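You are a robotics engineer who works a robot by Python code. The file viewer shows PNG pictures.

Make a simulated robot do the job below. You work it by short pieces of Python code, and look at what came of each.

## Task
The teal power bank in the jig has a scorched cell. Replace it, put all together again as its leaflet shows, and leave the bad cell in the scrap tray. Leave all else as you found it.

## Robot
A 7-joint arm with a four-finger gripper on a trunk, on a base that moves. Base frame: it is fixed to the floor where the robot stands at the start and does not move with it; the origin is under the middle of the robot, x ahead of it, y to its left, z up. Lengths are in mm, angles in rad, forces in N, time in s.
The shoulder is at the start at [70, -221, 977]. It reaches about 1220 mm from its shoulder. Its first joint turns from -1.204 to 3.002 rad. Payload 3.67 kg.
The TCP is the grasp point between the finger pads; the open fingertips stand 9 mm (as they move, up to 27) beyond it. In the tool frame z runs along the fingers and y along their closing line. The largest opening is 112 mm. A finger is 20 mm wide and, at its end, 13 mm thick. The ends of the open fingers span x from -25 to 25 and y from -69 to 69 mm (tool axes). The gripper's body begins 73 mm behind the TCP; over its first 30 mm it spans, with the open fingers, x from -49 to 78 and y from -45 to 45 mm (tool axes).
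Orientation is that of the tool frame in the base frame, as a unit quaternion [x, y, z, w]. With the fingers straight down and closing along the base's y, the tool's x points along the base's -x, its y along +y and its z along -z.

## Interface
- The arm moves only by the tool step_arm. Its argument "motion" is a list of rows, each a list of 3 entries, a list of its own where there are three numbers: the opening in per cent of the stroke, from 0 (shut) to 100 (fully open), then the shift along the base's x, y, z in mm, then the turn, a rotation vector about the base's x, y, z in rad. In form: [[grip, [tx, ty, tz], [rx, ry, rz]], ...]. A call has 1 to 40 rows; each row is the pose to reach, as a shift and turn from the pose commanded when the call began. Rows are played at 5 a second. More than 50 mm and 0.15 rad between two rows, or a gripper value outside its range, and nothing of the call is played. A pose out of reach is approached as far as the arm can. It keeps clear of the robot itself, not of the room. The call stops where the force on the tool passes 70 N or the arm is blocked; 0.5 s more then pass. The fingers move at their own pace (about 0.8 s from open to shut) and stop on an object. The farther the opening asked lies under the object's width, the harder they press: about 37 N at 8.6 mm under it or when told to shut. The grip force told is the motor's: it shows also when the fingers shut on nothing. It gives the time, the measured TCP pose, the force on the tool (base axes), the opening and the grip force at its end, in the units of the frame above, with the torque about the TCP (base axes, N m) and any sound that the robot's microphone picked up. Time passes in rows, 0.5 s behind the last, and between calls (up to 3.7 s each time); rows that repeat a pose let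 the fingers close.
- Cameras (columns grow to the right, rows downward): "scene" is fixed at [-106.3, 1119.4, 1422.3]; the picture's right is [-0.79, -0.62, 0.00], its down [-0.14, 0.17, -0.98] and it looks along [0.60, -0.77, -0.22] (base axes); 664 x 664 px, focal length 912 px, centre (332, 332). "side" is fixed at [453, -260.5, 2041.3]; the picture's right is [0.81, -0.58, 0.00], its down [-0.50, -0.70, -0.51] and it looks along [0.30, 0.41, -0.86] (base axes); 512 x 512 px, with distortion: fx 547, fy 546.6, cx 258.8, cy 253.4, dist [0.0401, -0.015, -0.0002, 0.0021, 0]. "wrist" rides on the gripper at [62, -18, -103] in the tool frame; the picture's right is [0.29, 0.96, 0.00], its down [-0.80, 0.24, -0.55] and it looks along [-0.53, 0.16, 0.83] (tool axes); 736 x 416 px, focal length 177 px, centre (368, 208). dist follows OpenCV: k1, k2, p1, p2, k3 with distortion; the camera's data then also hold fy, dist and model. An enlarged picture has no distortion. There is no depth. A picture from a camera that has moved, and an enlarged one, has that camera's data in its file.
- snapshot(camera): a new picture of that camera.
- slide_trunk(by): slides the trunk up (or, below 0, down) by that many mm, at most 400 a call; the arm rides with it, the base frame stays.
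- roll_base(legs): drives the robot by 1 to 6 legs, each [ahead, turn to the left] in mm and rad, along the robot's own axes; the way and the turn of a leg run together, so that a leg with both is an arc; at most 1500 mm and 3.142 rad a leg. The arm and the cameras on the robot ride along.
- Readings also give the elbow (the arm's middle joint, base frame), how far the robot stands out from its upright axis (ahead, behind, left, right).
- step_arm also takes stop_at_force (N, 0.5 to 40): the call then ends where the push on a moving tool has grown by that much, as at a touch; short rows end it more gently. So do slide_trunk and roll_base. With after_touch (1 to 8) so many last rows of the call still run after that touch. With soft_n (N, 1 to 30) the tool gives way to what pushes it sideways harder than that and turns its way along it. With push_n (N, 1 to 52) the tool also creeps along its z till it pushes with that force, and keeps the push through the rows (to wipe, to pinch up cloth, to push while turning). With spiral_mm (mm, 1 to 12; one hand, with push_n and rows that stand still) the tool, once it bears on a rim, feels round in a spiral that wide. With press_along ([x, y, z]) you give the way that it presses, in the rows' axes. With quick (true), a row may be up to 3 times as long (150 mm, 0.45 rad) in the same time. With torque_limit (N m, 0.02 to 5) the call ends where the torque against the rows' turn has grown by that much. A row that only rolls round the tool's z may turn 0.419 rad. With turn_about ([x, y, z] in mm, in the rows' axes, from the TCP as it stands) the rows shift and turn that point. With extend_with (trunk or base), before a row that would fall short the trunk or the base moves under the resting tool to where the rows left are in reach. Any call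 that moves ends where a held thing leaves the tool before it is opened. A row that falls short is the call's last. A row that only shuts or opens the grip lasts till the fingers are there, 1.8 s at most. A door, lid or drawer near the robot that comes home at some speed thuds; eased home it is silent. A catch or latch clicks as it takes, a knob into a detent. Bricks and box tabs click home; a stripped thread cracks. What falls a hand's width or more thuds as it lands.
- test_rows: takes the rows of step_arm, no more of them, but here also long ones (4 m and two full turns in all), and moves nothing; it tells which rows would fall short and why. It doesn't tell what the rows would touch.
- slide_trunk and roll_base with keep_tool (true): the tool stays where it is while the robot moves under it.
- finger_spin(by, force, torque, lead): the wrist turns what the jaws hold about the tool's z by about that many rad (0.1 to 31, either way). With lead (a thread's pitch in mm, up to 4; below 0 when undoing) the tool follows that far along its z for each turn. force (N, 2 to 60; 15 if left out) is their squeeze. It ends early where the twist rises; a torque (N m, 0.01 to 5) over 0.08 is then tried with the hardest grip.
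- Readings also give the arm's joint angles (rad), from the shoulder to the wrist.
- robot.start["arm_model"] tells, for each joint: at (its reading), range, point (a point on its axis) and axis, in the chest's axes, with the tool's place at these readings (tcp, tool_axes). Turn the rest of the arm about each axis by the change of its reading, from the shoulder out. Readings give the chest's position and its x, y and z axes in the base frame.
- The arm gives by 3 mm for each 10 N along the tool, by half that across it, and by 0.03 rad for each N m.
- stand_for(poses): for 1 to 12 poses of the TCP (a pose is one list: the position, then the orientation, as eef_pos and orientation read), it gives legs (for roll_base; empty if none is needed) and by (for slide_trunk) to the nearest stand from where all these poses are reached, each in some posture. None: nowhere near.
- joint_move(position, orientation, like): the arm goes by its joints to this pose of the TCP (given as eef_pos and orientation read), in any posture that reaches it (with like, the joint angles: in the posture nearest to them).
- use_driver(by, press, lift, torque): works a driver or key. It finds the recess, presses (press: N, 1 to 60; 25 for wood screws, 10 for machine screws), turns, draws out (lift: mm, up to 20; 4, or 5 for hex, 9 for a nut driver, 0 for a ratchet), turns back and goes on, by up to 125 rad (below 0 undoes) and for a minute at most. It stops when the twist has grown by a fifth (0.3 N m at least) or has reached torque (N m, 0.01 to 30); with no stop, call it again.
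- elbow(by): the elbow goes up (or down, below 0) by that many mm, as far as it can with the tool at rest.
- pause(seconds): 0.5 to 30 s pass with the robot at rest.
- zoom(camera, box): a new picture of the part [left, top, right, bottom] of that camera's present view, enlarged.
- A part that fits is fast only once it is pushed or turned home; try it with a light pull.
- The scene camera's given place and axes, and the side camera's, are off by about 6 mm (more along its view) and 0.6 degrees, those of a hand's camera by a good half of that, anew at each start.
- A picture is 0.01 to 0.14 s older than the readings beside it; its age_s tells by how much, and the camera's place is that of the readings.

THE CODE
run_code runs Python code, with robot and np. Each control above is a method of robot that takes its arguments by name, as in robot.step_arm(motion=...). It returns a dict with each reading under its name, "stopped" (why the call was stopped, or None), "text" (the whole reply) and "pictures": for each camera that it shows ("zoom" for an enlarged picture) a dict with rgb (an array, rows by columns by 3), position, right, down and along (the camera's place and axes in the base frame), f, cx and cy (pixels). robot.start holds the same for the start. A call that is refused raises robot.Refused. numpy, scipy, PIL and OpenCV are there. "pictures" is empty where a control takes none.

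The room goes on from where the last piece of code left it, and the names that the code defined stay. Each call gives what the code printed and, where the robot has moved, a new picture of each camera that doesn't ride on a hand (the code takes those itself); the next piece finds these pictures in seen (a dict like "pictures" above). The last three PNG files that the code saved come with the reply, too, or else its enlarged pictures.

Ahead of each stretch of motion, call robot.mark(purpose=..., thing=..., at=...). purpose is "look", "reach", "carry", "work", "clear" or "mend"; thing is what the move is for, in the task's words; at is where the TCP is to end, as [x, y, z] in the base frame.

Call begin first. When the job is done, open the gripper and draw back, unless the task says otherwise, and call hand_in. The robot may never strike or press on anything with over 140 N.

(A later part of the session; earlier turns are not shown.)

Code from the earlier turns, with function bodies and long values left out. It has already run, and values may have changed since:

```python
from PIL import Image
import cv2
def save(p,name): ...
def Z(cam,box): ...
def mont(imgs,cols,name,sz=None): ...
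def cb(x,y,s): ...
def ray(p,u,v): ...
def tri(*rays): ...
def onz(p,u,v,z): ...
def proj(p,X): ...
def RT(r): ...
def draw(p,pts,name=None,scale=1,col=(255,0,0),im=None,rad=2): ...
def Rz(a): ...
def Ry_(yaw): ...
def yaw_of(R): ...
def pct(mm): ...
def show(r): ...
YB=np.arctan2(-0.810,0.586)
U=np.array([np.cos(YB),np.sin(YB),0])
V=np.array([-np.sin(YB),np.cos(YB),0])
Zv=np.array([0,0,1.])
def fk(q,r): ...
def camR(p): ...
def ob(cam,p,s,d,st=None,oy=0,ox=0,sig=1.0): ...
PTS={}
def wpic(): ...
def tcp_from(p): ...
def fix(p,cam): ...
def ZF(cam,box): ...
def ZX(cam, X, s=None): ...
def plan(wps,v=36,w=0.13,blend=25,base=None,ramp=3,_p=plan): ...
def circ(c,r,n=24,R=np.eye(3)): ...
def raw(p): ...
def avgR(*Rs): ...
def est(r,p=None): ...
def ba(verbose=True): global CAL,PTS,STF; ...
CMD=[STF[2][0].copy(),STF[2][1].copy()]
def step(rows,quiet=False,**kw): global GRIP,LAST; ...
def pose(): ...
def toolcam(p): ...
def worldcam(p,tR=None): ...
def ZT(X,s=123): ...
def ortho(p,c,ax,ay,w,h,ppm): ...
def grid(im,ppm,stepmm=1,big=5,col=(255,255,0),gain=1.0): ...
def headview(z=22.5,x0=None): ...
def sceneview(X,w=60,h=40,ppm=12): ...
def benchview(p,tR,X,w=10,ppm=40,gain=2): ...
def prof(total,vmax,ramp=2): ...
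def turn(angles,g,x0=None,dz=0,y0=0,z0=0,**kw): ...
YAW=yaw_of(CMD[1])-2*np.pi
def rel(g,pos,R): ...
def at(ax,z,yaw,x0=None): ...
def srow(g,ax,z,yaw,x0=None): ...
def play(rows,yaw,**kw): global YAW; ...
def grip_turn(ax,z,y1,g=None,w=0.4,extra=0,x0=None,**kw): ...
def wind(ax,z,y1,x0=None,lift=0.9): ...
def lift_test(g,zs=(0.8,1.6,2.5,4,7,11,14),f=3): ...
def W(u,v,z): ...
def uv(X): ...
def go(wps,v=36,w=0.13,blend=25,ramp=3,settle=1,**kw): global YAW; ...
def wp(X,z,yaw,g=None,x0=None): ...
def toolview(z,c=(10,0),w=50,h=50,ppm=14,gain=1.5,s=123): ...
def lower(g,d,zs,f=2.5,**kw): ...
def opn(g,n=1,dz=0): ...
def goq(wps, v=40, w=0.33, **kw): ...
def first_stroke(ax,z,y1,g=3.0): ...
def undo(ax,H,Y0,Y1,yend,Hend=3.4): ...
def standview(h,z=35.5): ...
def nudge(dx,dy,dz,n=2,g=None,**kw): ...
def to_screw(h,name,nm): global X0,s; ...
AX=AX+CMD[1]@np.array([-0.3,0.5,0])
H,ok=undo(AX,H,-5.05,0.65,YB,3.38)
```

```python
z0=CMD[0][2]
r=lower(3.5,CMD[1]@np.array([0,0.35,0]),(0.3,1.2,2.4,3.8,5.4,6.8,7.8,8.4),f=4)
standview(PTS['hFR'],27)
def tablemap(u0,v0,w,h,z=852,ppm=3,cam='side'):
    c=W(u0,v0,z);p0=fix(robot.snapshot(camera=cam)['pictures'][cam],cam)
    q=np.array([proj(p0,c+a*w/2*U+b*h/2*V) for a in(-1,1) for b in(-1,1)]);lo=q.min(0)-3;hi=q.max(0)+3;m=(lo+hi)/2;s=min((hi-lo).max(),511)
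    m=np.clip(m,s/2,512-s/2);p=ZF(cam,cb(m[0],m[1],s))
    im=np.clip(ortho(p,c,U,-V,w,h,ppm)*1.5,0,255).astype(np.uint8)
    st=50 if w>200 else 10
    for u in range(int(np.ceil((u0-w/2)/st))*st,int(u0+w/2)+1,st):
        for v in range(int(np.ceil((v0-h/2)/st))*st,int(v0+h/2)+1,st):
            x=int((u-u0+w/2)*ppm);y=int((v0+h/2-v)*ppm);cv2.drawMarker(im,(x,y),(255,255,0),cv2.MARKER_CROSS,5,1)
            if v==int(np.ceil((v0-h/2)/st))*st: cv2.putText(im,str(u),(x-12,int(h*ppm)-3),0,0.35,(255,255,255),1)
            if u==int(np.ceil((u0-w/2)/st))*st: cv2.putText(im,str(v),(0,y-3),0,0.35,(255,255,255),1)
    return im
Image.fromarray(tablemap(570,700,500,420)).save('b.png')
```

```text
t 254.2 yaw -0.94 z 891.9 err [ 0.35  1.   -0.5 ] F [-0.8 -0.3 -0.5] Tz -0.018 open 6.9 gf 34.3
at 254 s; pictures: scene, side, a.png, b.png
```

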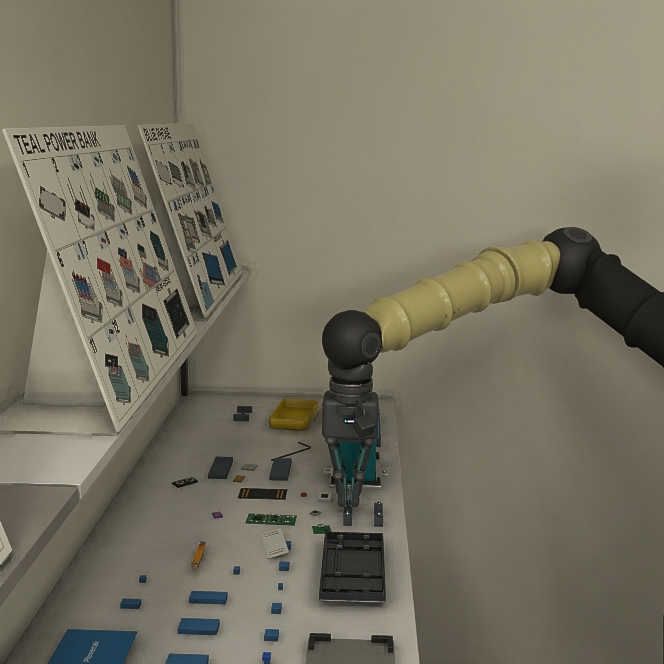

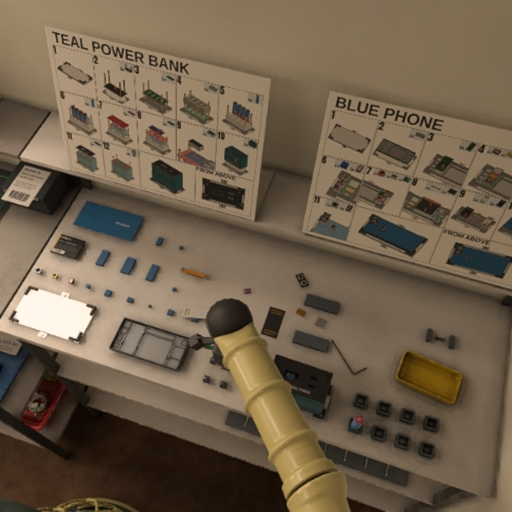

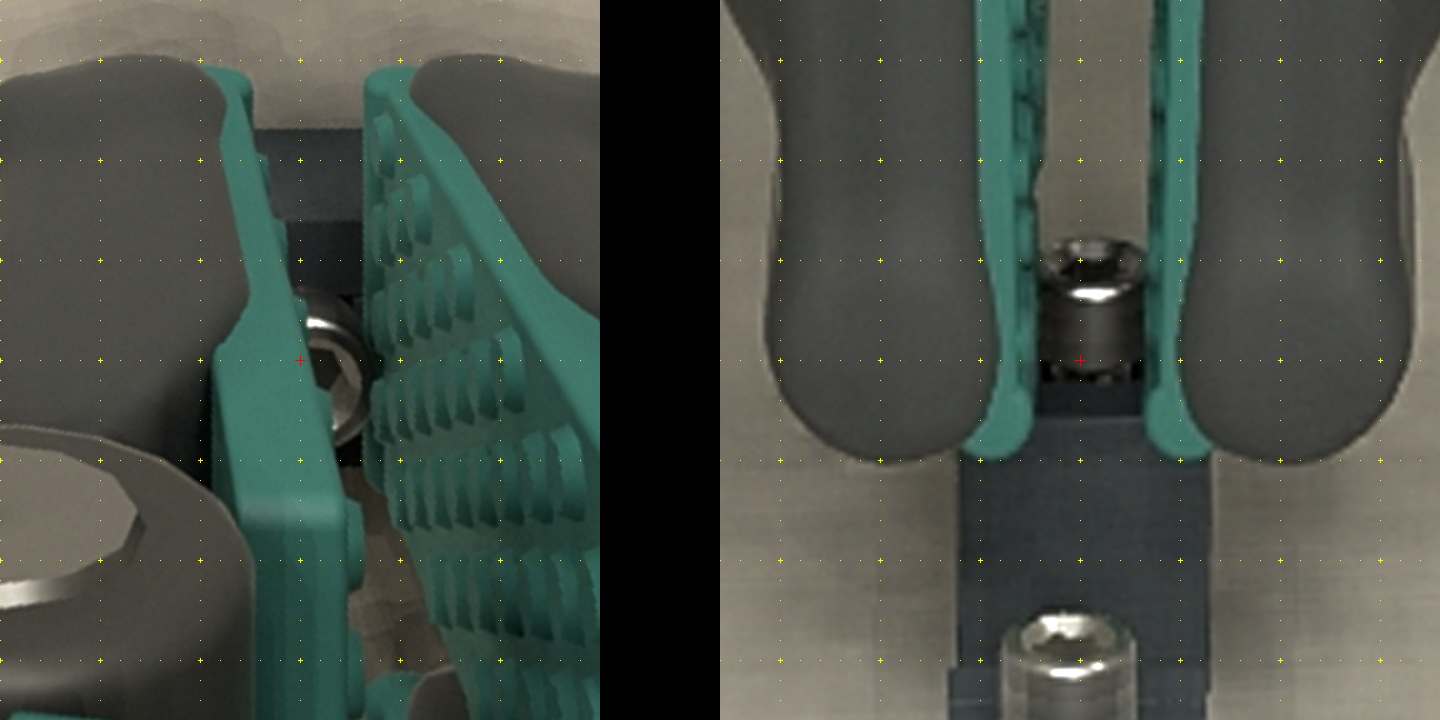

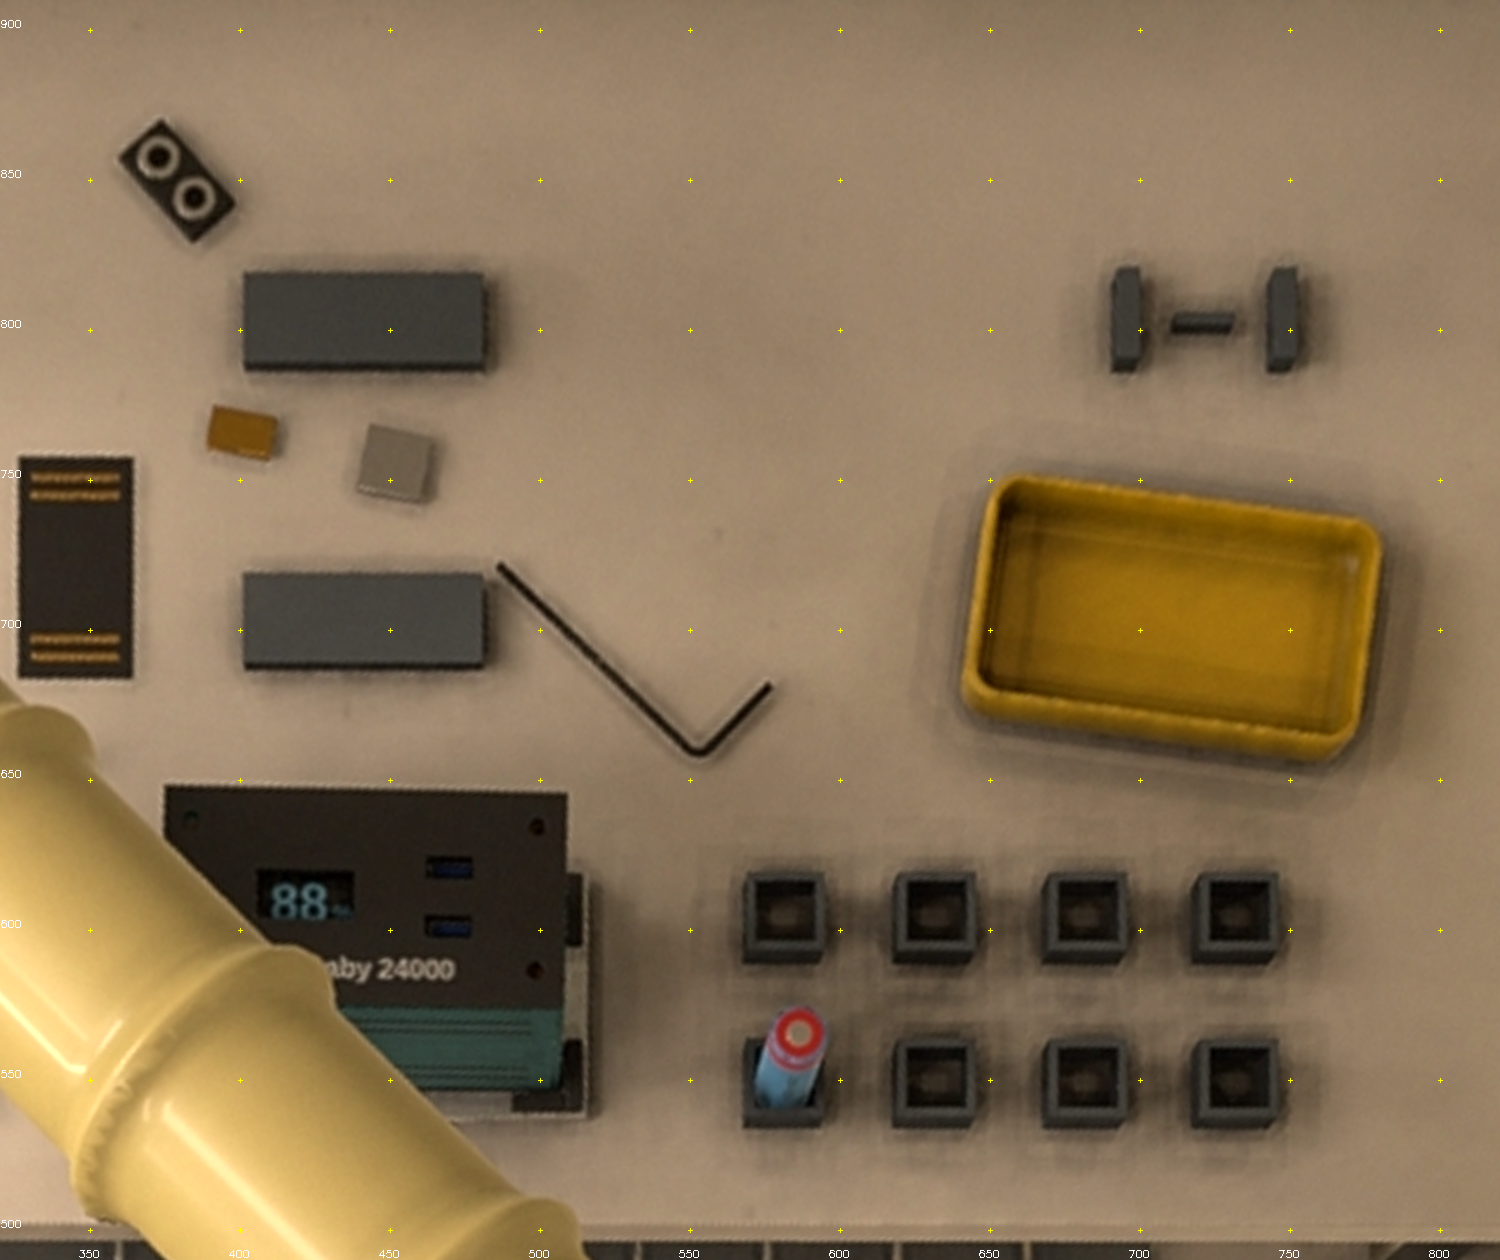

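```python
def zt(o): return 26.8-(58-np.sqrt(58**2-(o/2+13.05-27.1)**2))
ps=fix(robot.snapshot(camera='scene')['pictures']['scene'],'scene')
pd_=ZF('side',[0,0,512,512])
for nm,a,b in(('leaflet corner',(119,430),(69,171)),('leaflet top',(3,128),(45,27)),('corner2',(196,336),(255,219))):
    X,e=tri(ray(ps,*a),ray(pd_,*b));print(nm,uv(X),e)
robot.mark(purpose='clear',thing='far-right lid screw',at=(CMD[0]+[0,0,25]).tolist())
opn(14,1,0.3)
X0=0
h0_=CMD[0].copy();L=W(445.8,578.2,0)
robot.mark(purpose='reach',thing='lid',at=[L[0],L[1],972])
r=go([wp(h0_,925,YB,14),wp(W(305,585,0),1000,YB,40),wp(L,1004,YB,78),wp(L,974,YB,76)],blend=18,settle=1)
mont([toolview(21.9,(0,0),100,150,6,s=360),sceneview(W(446,578,950),110,75,12)],2,'a.png')
```

```text
leaflet corner [-143.8   804.43 1123.77] [2.014634411077441, 2.01463441107735]
leaflet top [-147.63  898.32 1408.81] [0.7029940016473664, 0.7029940016471603]
corner2 [ 270.88  808.55 1120.85] [2.1690467373767195, 2.169046737377018]
t 254.8 yaw -0.94 z 892.2 err [ 0.52  0.87 -0.95] F [ 0.2  0.5 -0.5] Tz 0.005 open 14.1 gf 0.1  
t 258.1 yaw -0.94 z 974.0 err [-0.97 -1.6  -0.93] F [ 0.5 -0.2  0.1] Tz 0.020 open 76.4 gf 0.1
at 258 s; pictures: scene, side
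```

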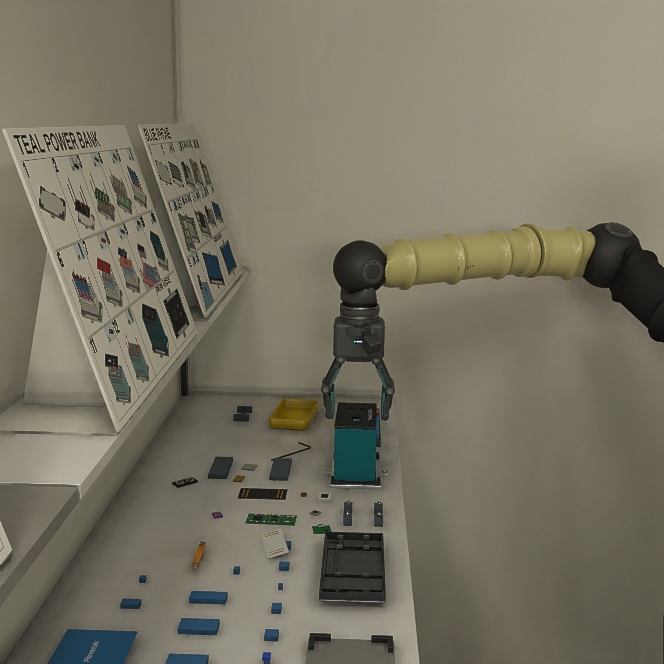

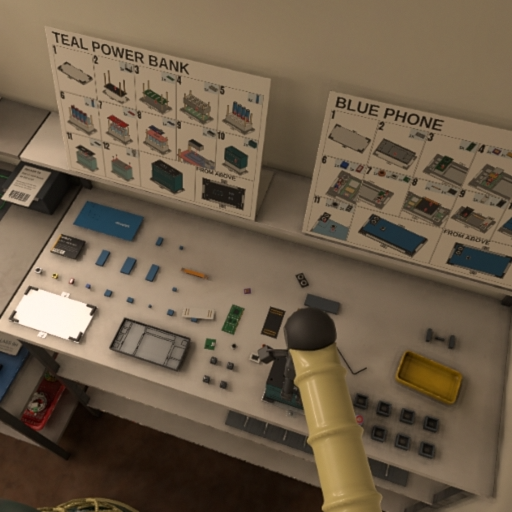

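```python
pd_=ZF('side',[0,0,512,512])
im=np.clip(ortho(pd_,W(400,720,852),U,-V,1200,560,1.3)*1.5,0,255).astype(np.uint8)
for u in range(-200,1001,100):
    for v in range(500,1000,100):
        x=int((u+200)*1.3);y=int((1000-v)*1.3);cv2.drawMarker(im,(x,y),(255,255,0),cv2.MARKER_CROSS,7,1);cv2.putText(im,f'{u},{v}',(x+2,y-3),0,0.35,(255,255,255),1)
Image.fromarray(im).save('b.png')
p=ZF('scene',[100,230,320,450]);save(p,'c.png');SH=p
mont([toolview(21.9,(0,0),100,150,6,s=360),sceneview(W(446,578,950),110,75,10)],2,'d.png')
```

```text
at 258 s; pictures: b.png, c.png
```

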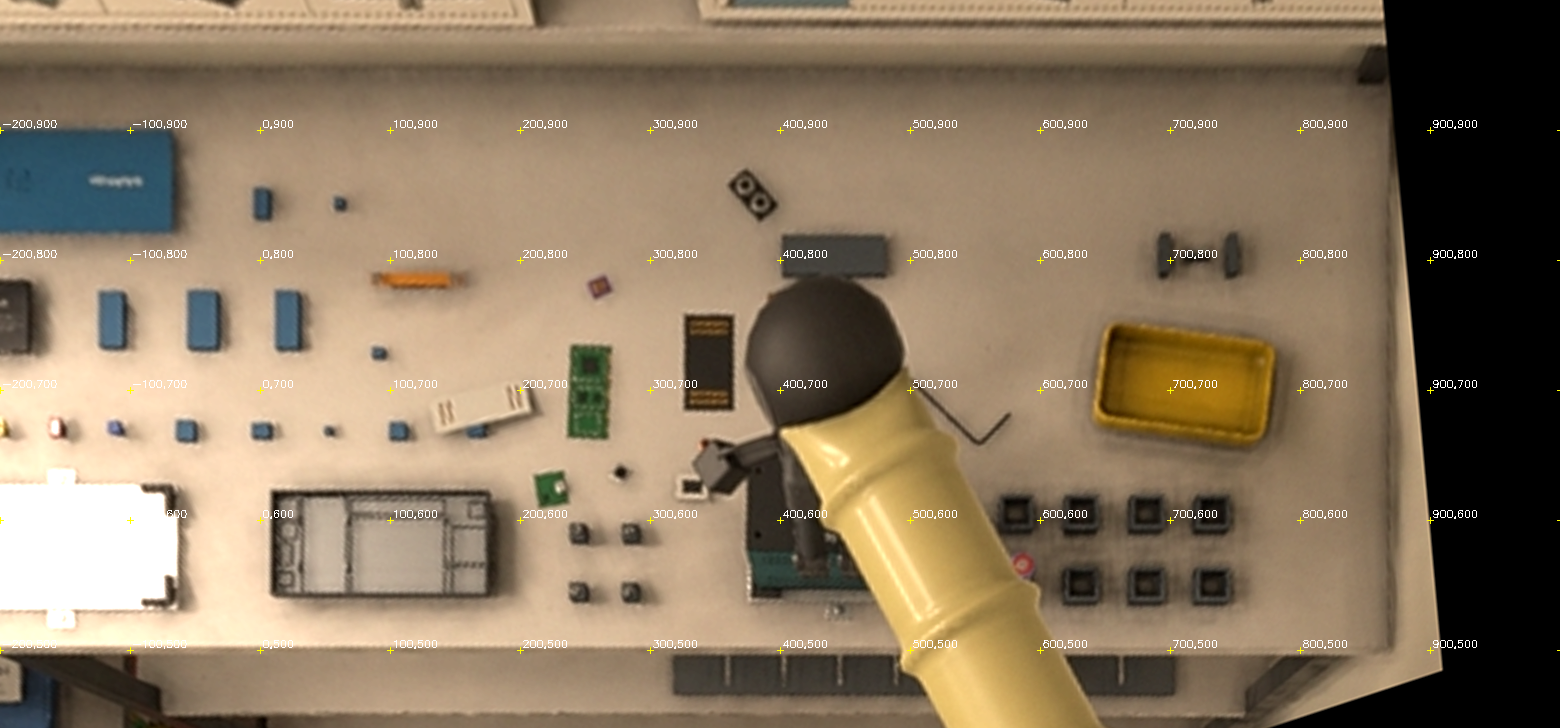

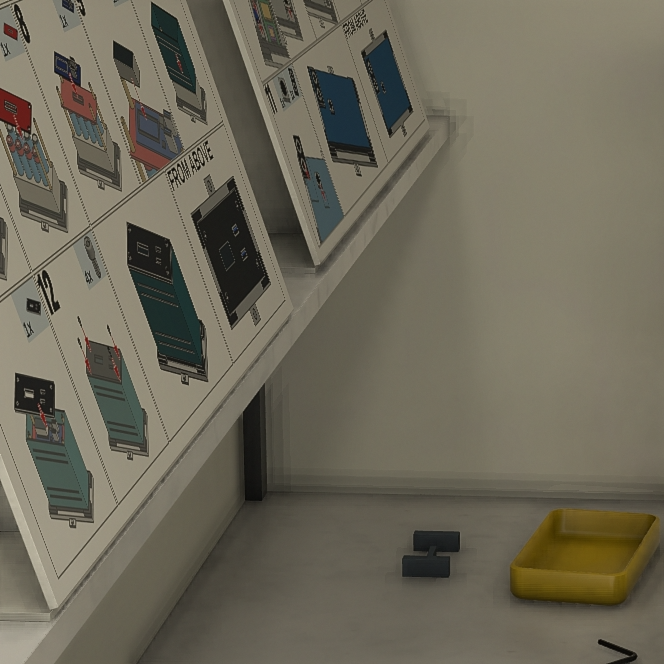

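```python
Image.fromarray(toolview(21.9,(0,0),110,150,6,s=360)).save('a.png')
p=ZX('scene',W(446,578,950));t,R=pose();im=grid(ortho(p,W(421,578,952),-V,-Zv,110,50,14),14,gain=1.5);Image.fromarray(im).save('b.png')
Image.fromarray(tablemap(660,590,200,130,871.5,6)).save('c.png')
```

```text
at 258 s; pictures: a.png, b.png, c.png
```

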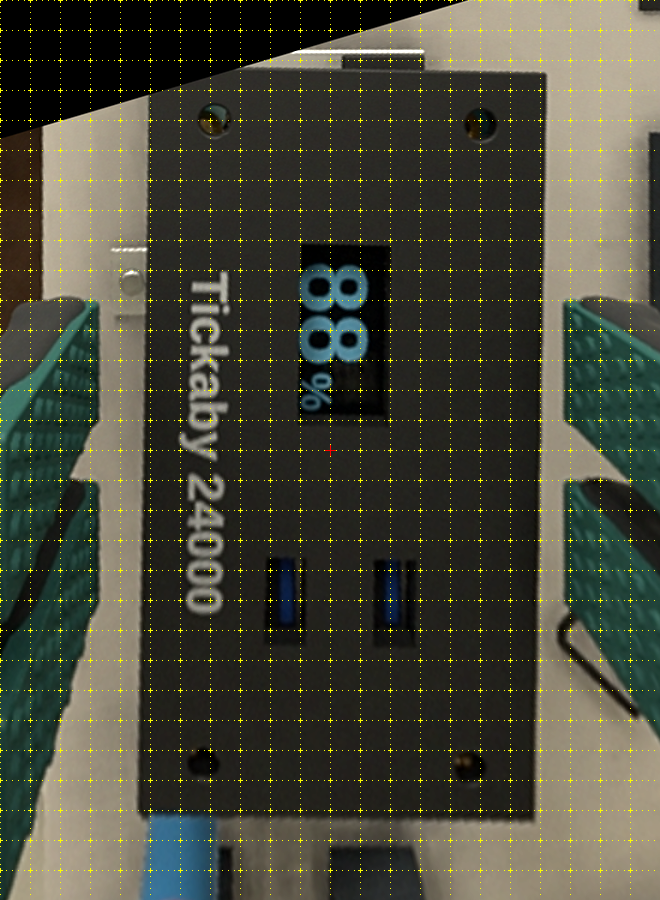

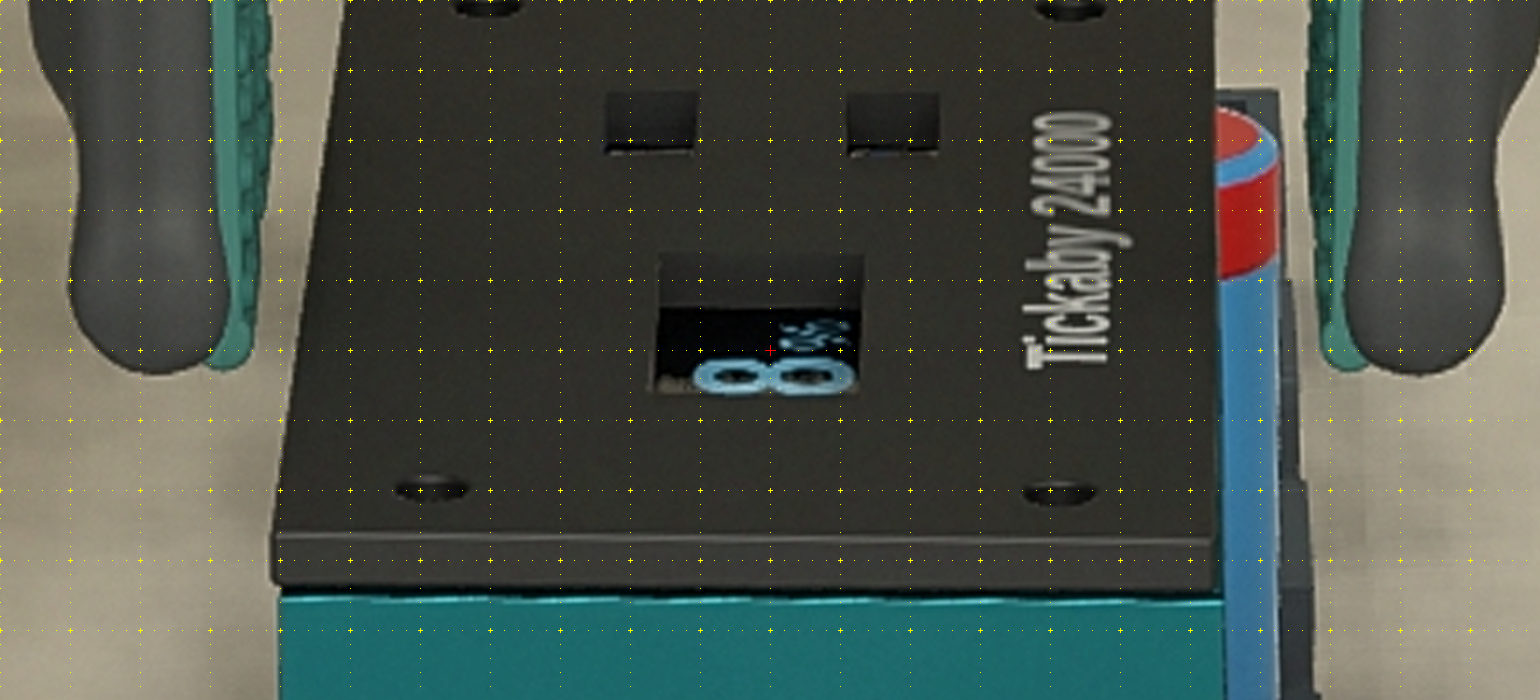

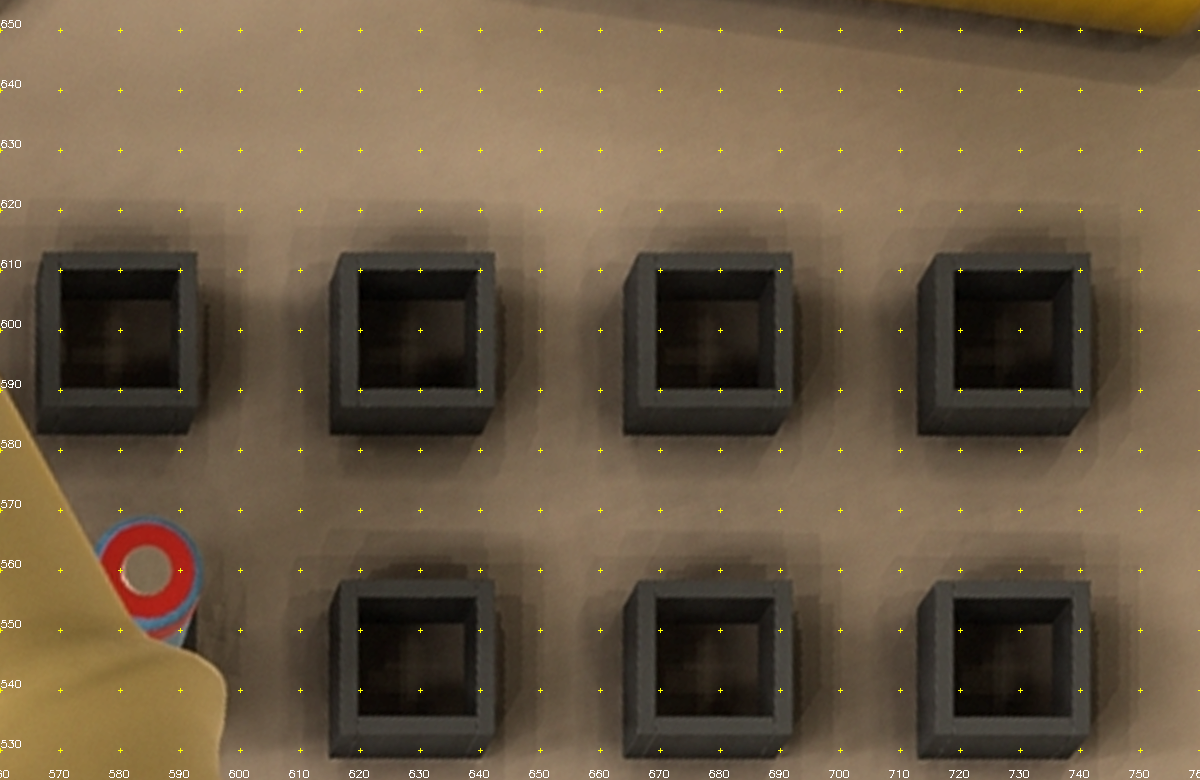

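```python
def mv(dx,dy,dz,g,dyaw=0): return [pct(g),CMD[1]@np.array([dx,dy,0])+[0,0,dz],[0,0,dyaw]]
r=play([mv(1,1.8,-0.3,69,-0.016),mv(1,1.8,-0.4,62,-0.016),mv(1,1.8,-0.4,62,-0.016)],YAW-0.016)
def scv(u,v,z,w=100,h=50,ppm=14,cz=None):
    p=ZX('scene',W(u,v,z));return grid(ortho(p,W(u,v,z),-V,-Zv,w,h,ppm),ppm,gain=1.5)
Image.fromarray(scv(421,578,952)).save('a.png')
robot.mark(purpose='carry',thing='lid',at=at(W(704,574,0),892,YB)[0].tolist())
r=play([mv(0,0,z,62) for z in(1,3,6,10)],YAW)
Image.fromarray(scv(421,578,952)).save('b.png')
```

```text
t 258.9 yaw -0.96 z 973.6 err [-0.4  -0.6  -1.41] F [ 0.9 -1.8  0.1] Tz -0.020 open 65.9 gf 14.5  
t 260.2 yaw -0.96 z 983.6 err [ 0.15  0.05 -0.31] F [ 0.1  0.3 -0.2] Tz 0.020 open 65.9 gf 14.4
at 260 s; pictures: scene, side, a.png, b.png
```

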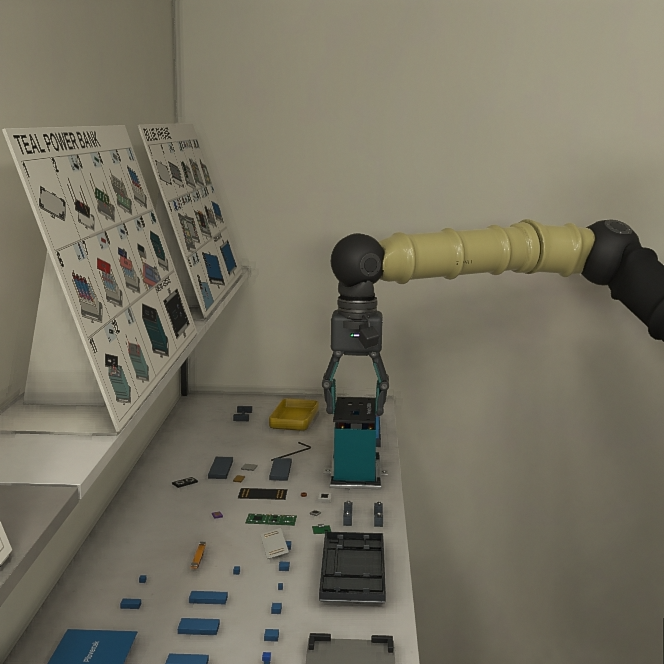

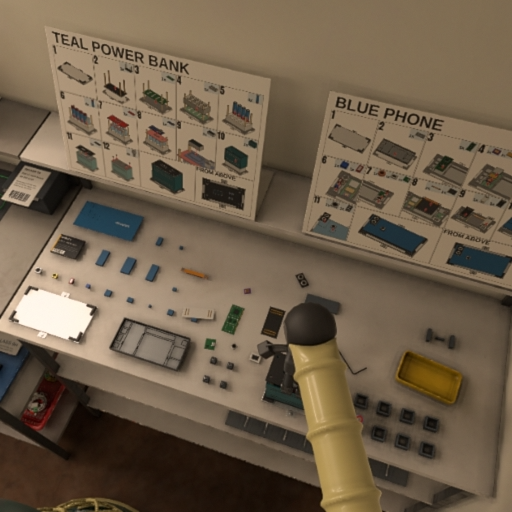

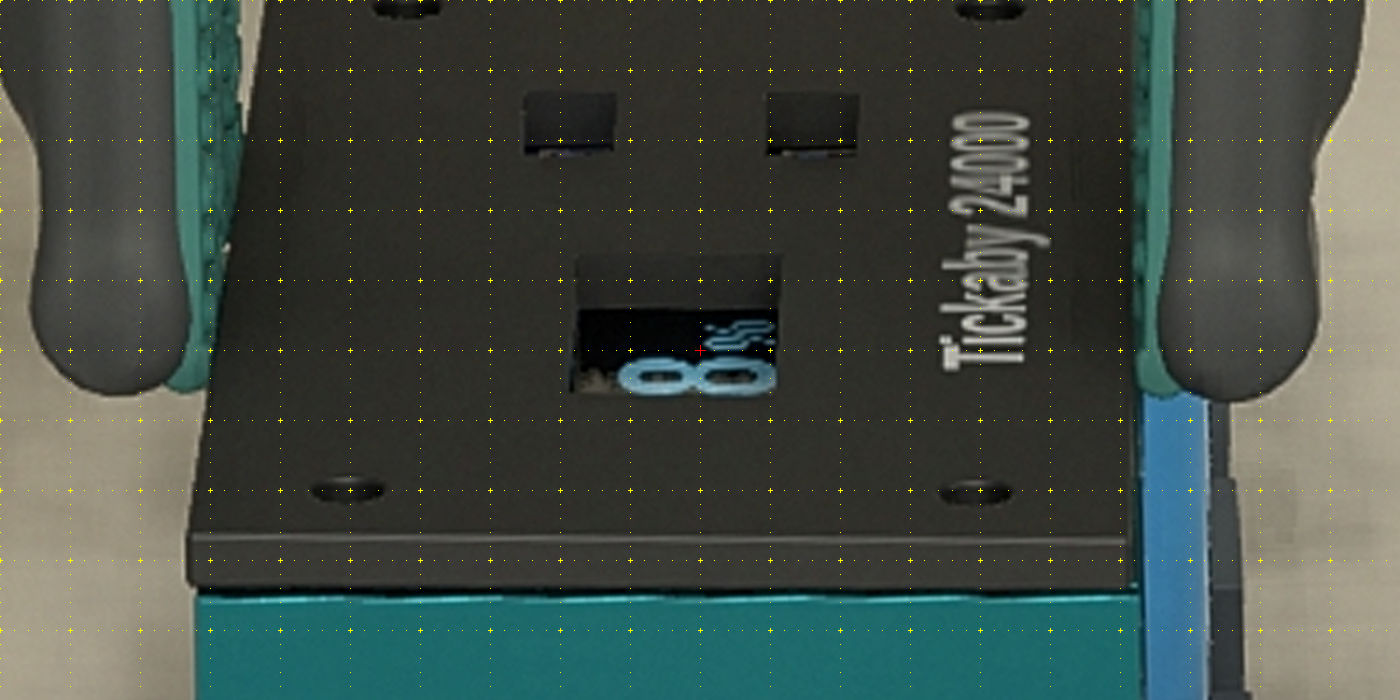

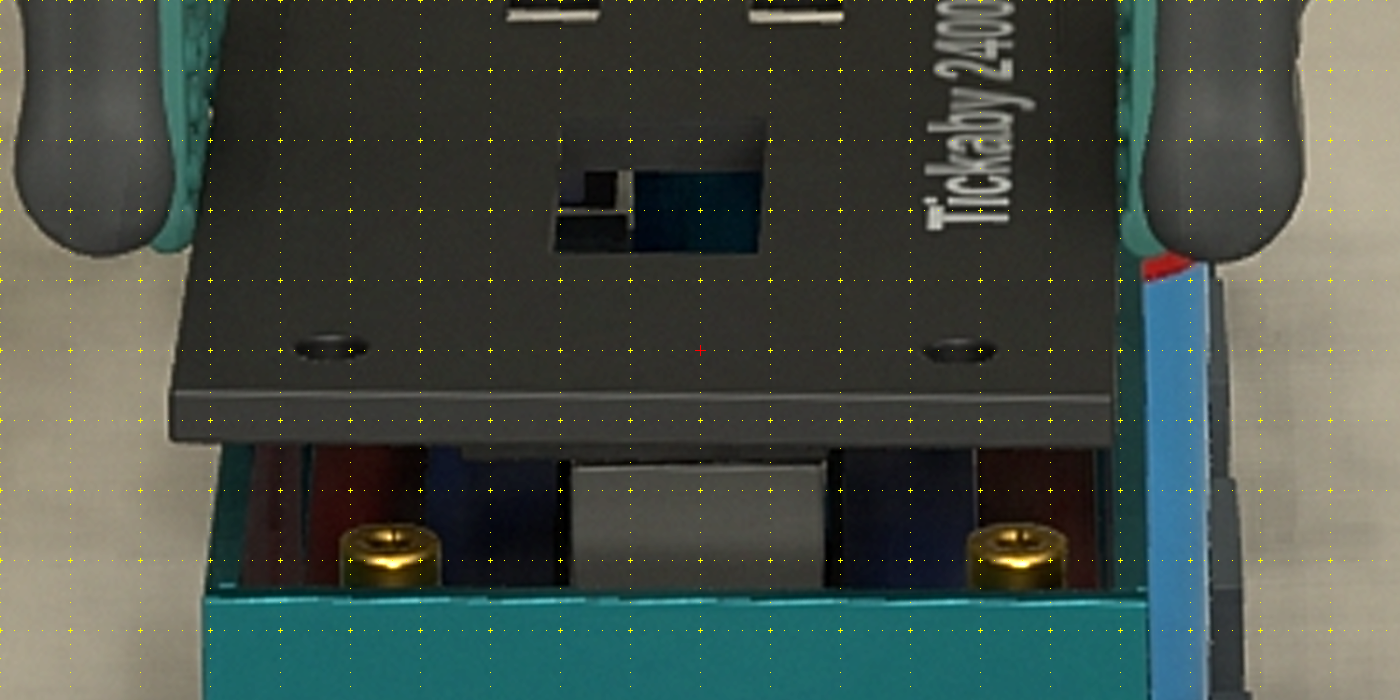

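```python
LP=W(704,573.7,0)
r=go([wp(W(455,579,0),996,YB-0.016),wp(W(660,574,0),990,YB),wp(LP,950,YB),wp(LP,898,YB)],blend=20,settle=0)
r=lower(62,[0,0,0],(1.5,3,4.2,5.4,6.6,7.8,9),f=2.5)
mont([ZF('side',cb(410,425,100)),ZF('side',cb(298,385,86))],2,'a.png',900)
```

```text
t 263.2 yaw -0.94 z 898.0 err [-0.28  1.63  0.77] F [-0.9 -0.5  0.3] Tz 0.000 open 65.9 gf 14.4  
t 264.7 yaw -0.94 z 893.7 err [0. 0. 0.] F [-0.9  0.4 -0.5] Tz 0.000 open 65.9 gf 14.8 stopped in row 5: the force on the tool changed by as much as was asked; the commanded pose now lies on the row's line, as far along as the tool got ["stopped in row 5: the force on the tool changed by as much as was asked; the commanded pose now lies on the row's line, as far along as the tool got"]
at 265 s; pictures: scene, side, a.png
```

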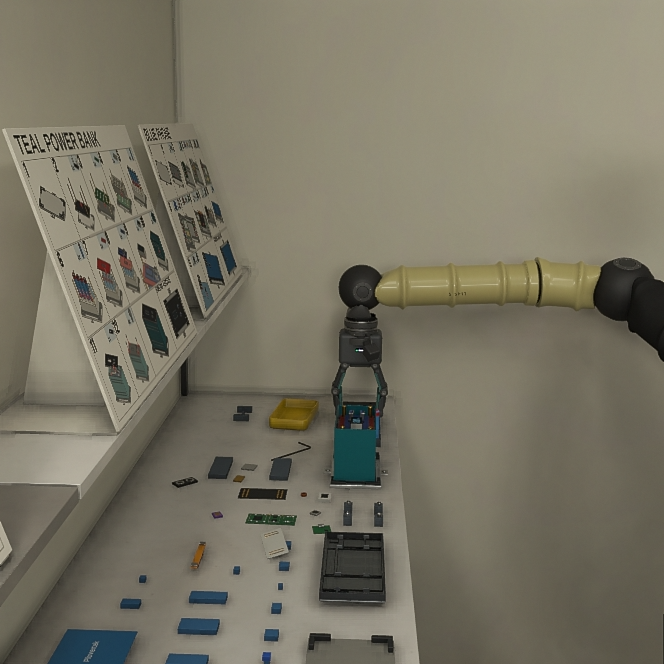

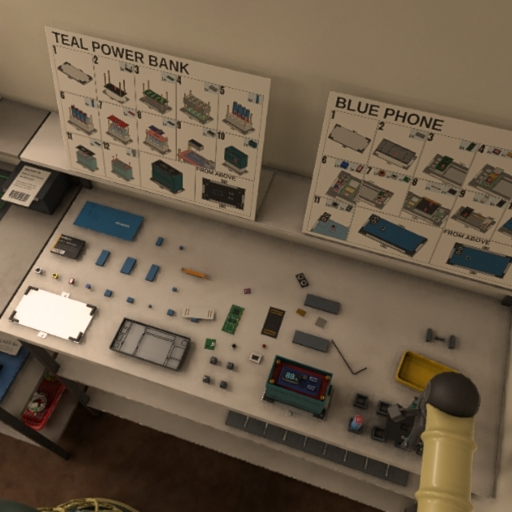

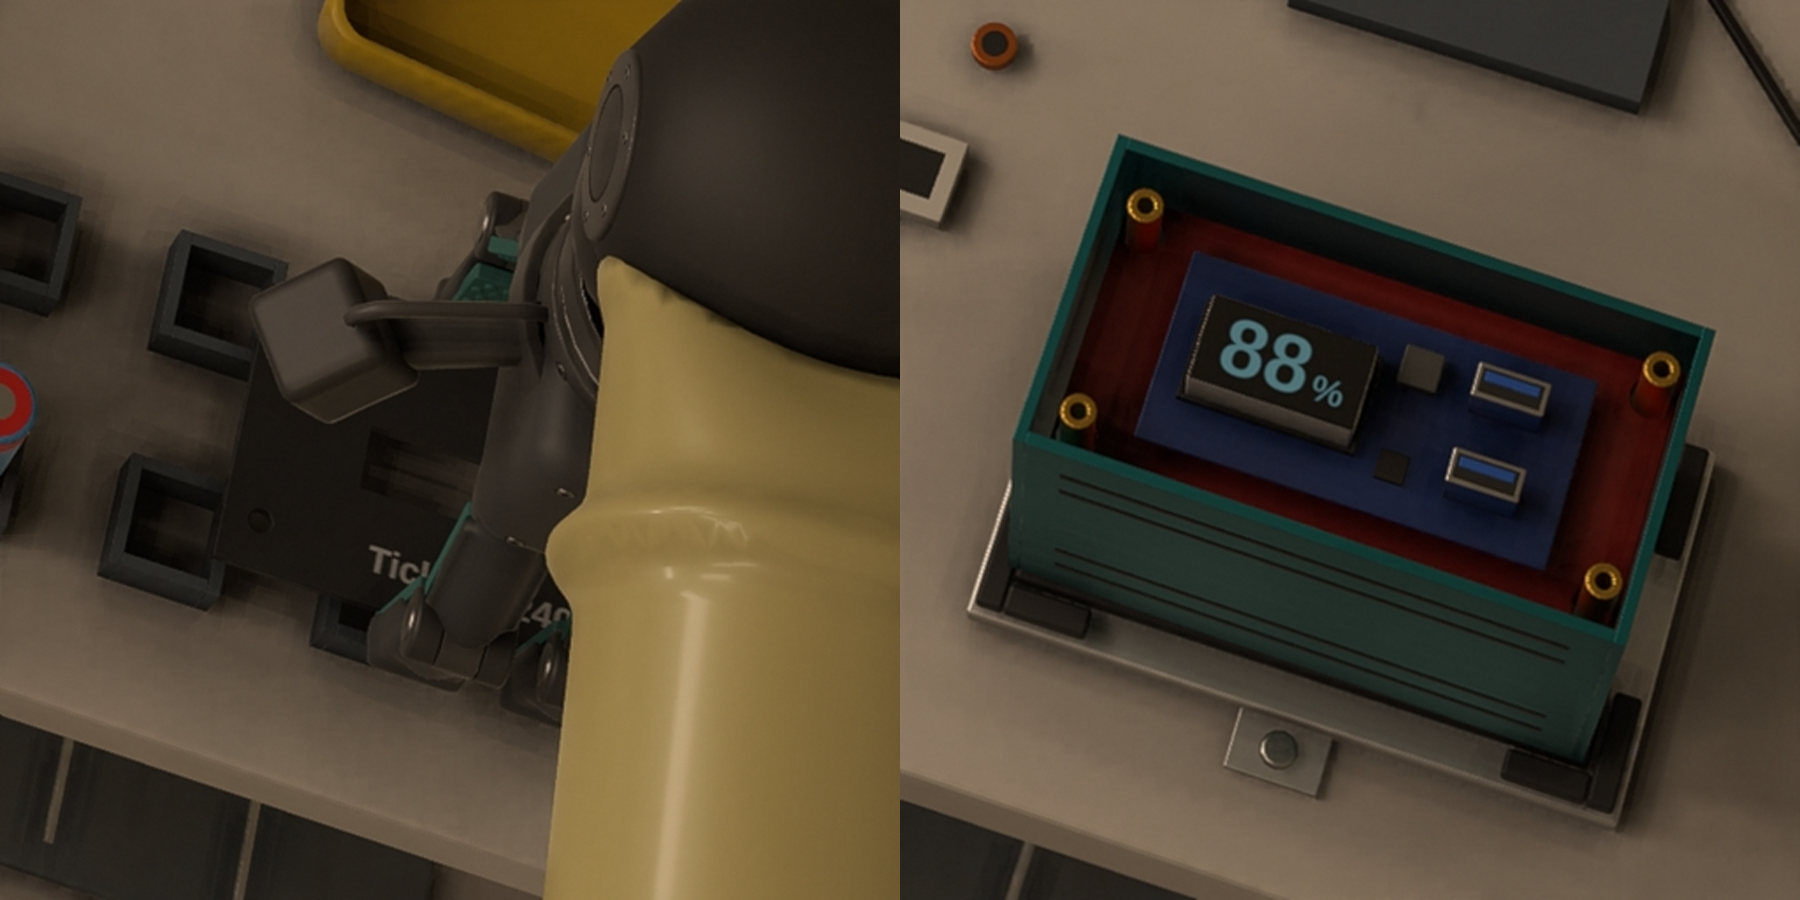

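```python
SI=ZF('side',cb(298,385,86));CI=ZF('scene',cb(356,445,111))
k=512/900
def sp(u,v,z): return uv(onz(SI,(u-900)*k,v*k,z))
for nm,(a,b) in dict(FL=(1119,134),FR=(1715,331),NR=(1619,642),NL=(1014,441)).items():print('sleeve',nm,sp(a,b,947.4))
for nm,(a,b) in dict(FL=(1144,205),FR=(1661,369),NR=(1602,580),NL=(1078,411)).items():print('post',nm,sp(a,b,948.2))
LIDSET=CMD[0].copy()
robot.mark(purpose='clear',thing='lid',at=(CMD[0]+[0,0,30]).tolist())
opn(76,1,-0.3)
c=np.mean([sp(a,b,947.4) for a,b in((1119,134),(1715,331),(1619,642),(1014,441))],0);print(c)
SL=W(c[0],c[1],0)
robot.mark(purpose='reach',thing='teal sleeve',at=[SL[0],SL[1],950])
r=go([wp(LP,945,YB,78),wp(W(620,574,0),1000,YB,80),wp(SL,1000,YB-0.015,80),wp(SL,951,YB-0.015,78)],blend=20,settle=0)
Image.fromarray(toolview(951-947.4,(0,0),110,150,6,s=400)).save('a.png')
```

```text
sleeve FL [382.86 612.54 947.4 ]
sleeve FR [506.01 610.57 947.4 ]
sleeve NR [503.78 545.53 947.4 ]
sleeve NL [382.17 546.48 947.4 ]
post FL [392.05 599.72 948.2 ]
post FR [497.87 599.56 948.2 ]
post NR [497.62 555.78 948.2 ]
post NL [392.23 555.81 948.2 ]
t 265.3 yaw -0.94 z 893.4 err [-0.62  0.04 -0.82] F [-0.2 -0.1  0. ] Tz 0.010 open 75.6 gf 0.0  
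[443.71 578.78 947.4 ]
t 268.7 yaw -0.96 z 951.0 err [ 0.45 -0.79 -1.84] F [ 0.9 -0.8 -0.5] Tz 0.010 open 77.8 gf 0.0
at 269 s; pictures: scene, side, a.png
```

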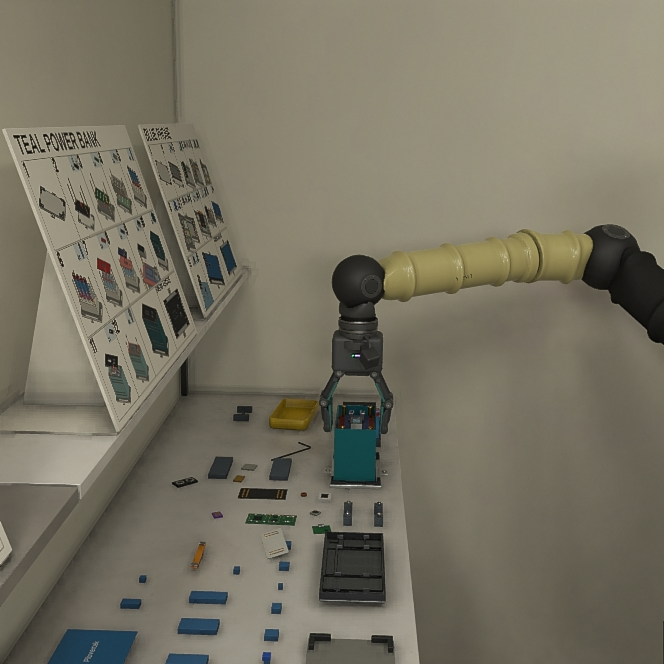

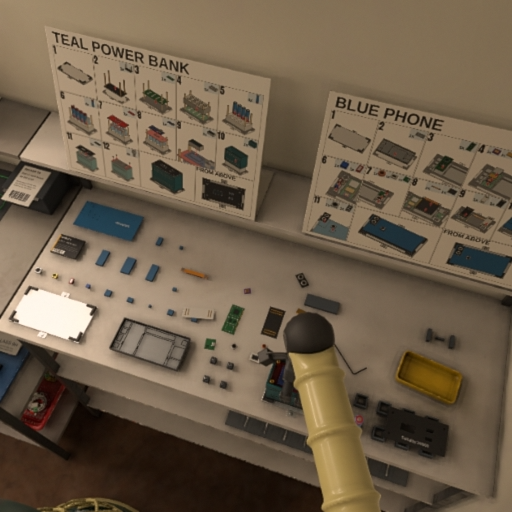

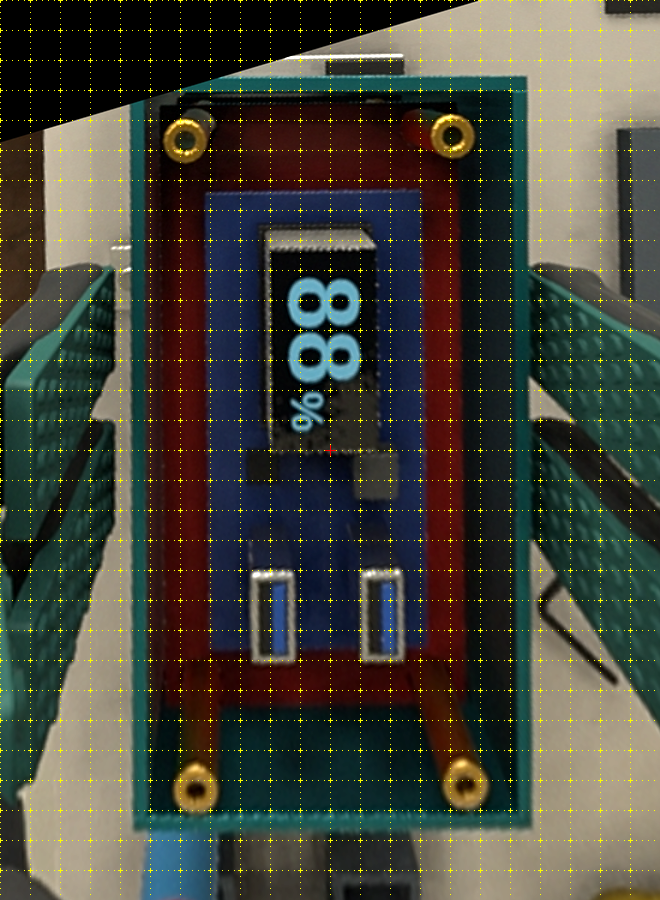

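```python
r=play([mv(0,0,0.5,69),mv(0,0,0.8,61.5),mv(0,0,0.8,61.5)],YAW)
SLZ=est(r)[0][2]
robot.mark(purpose='carry',thing='teal sleeve',at=at(W(575,745,0),940,YB)[0].tolist())
r=play([mv(-0.6,-0.4,2,61.5,0.006),mv(-1.2,-0.7,6,61.5,0.012)]+[mv(-1.2,-0.7,z,61.5,0.012) for z in(11,16,21,26,31)],YAW+0.012,stop_at_force=6)
if not r['stopped']:
    r=go([(CMD[0]+[0,0,66],None,None)],v=18,settle=0)
mont([ZF('scene',cb(356,420,150)),ZF('side',cb(298,385,86))],2,'a.png',900)
```

```text
t 269.9 yaw -0.96 z 951.8 err [ 0.41 -0.4  -1.16] F [ 0.7 -0.5  1.4] Tz 0.040 open 66.1 gf 18.3  
t 271.7 yaw -0.95 z 982.8 err [ 0.38  0.04 -1.86] F [ 0.   0.6 -1.3] Tz -0.010 open 66.1 gf 18.3  
t 273.3 yaw -0.95 z 1048.8 err [ 0.5   1.17 -1.37] F [ 0.5  0.2 -2.1] Tz -0.010 open 66.1 gf 18.2
at 273 s; pictures: scene, side, a.png
```

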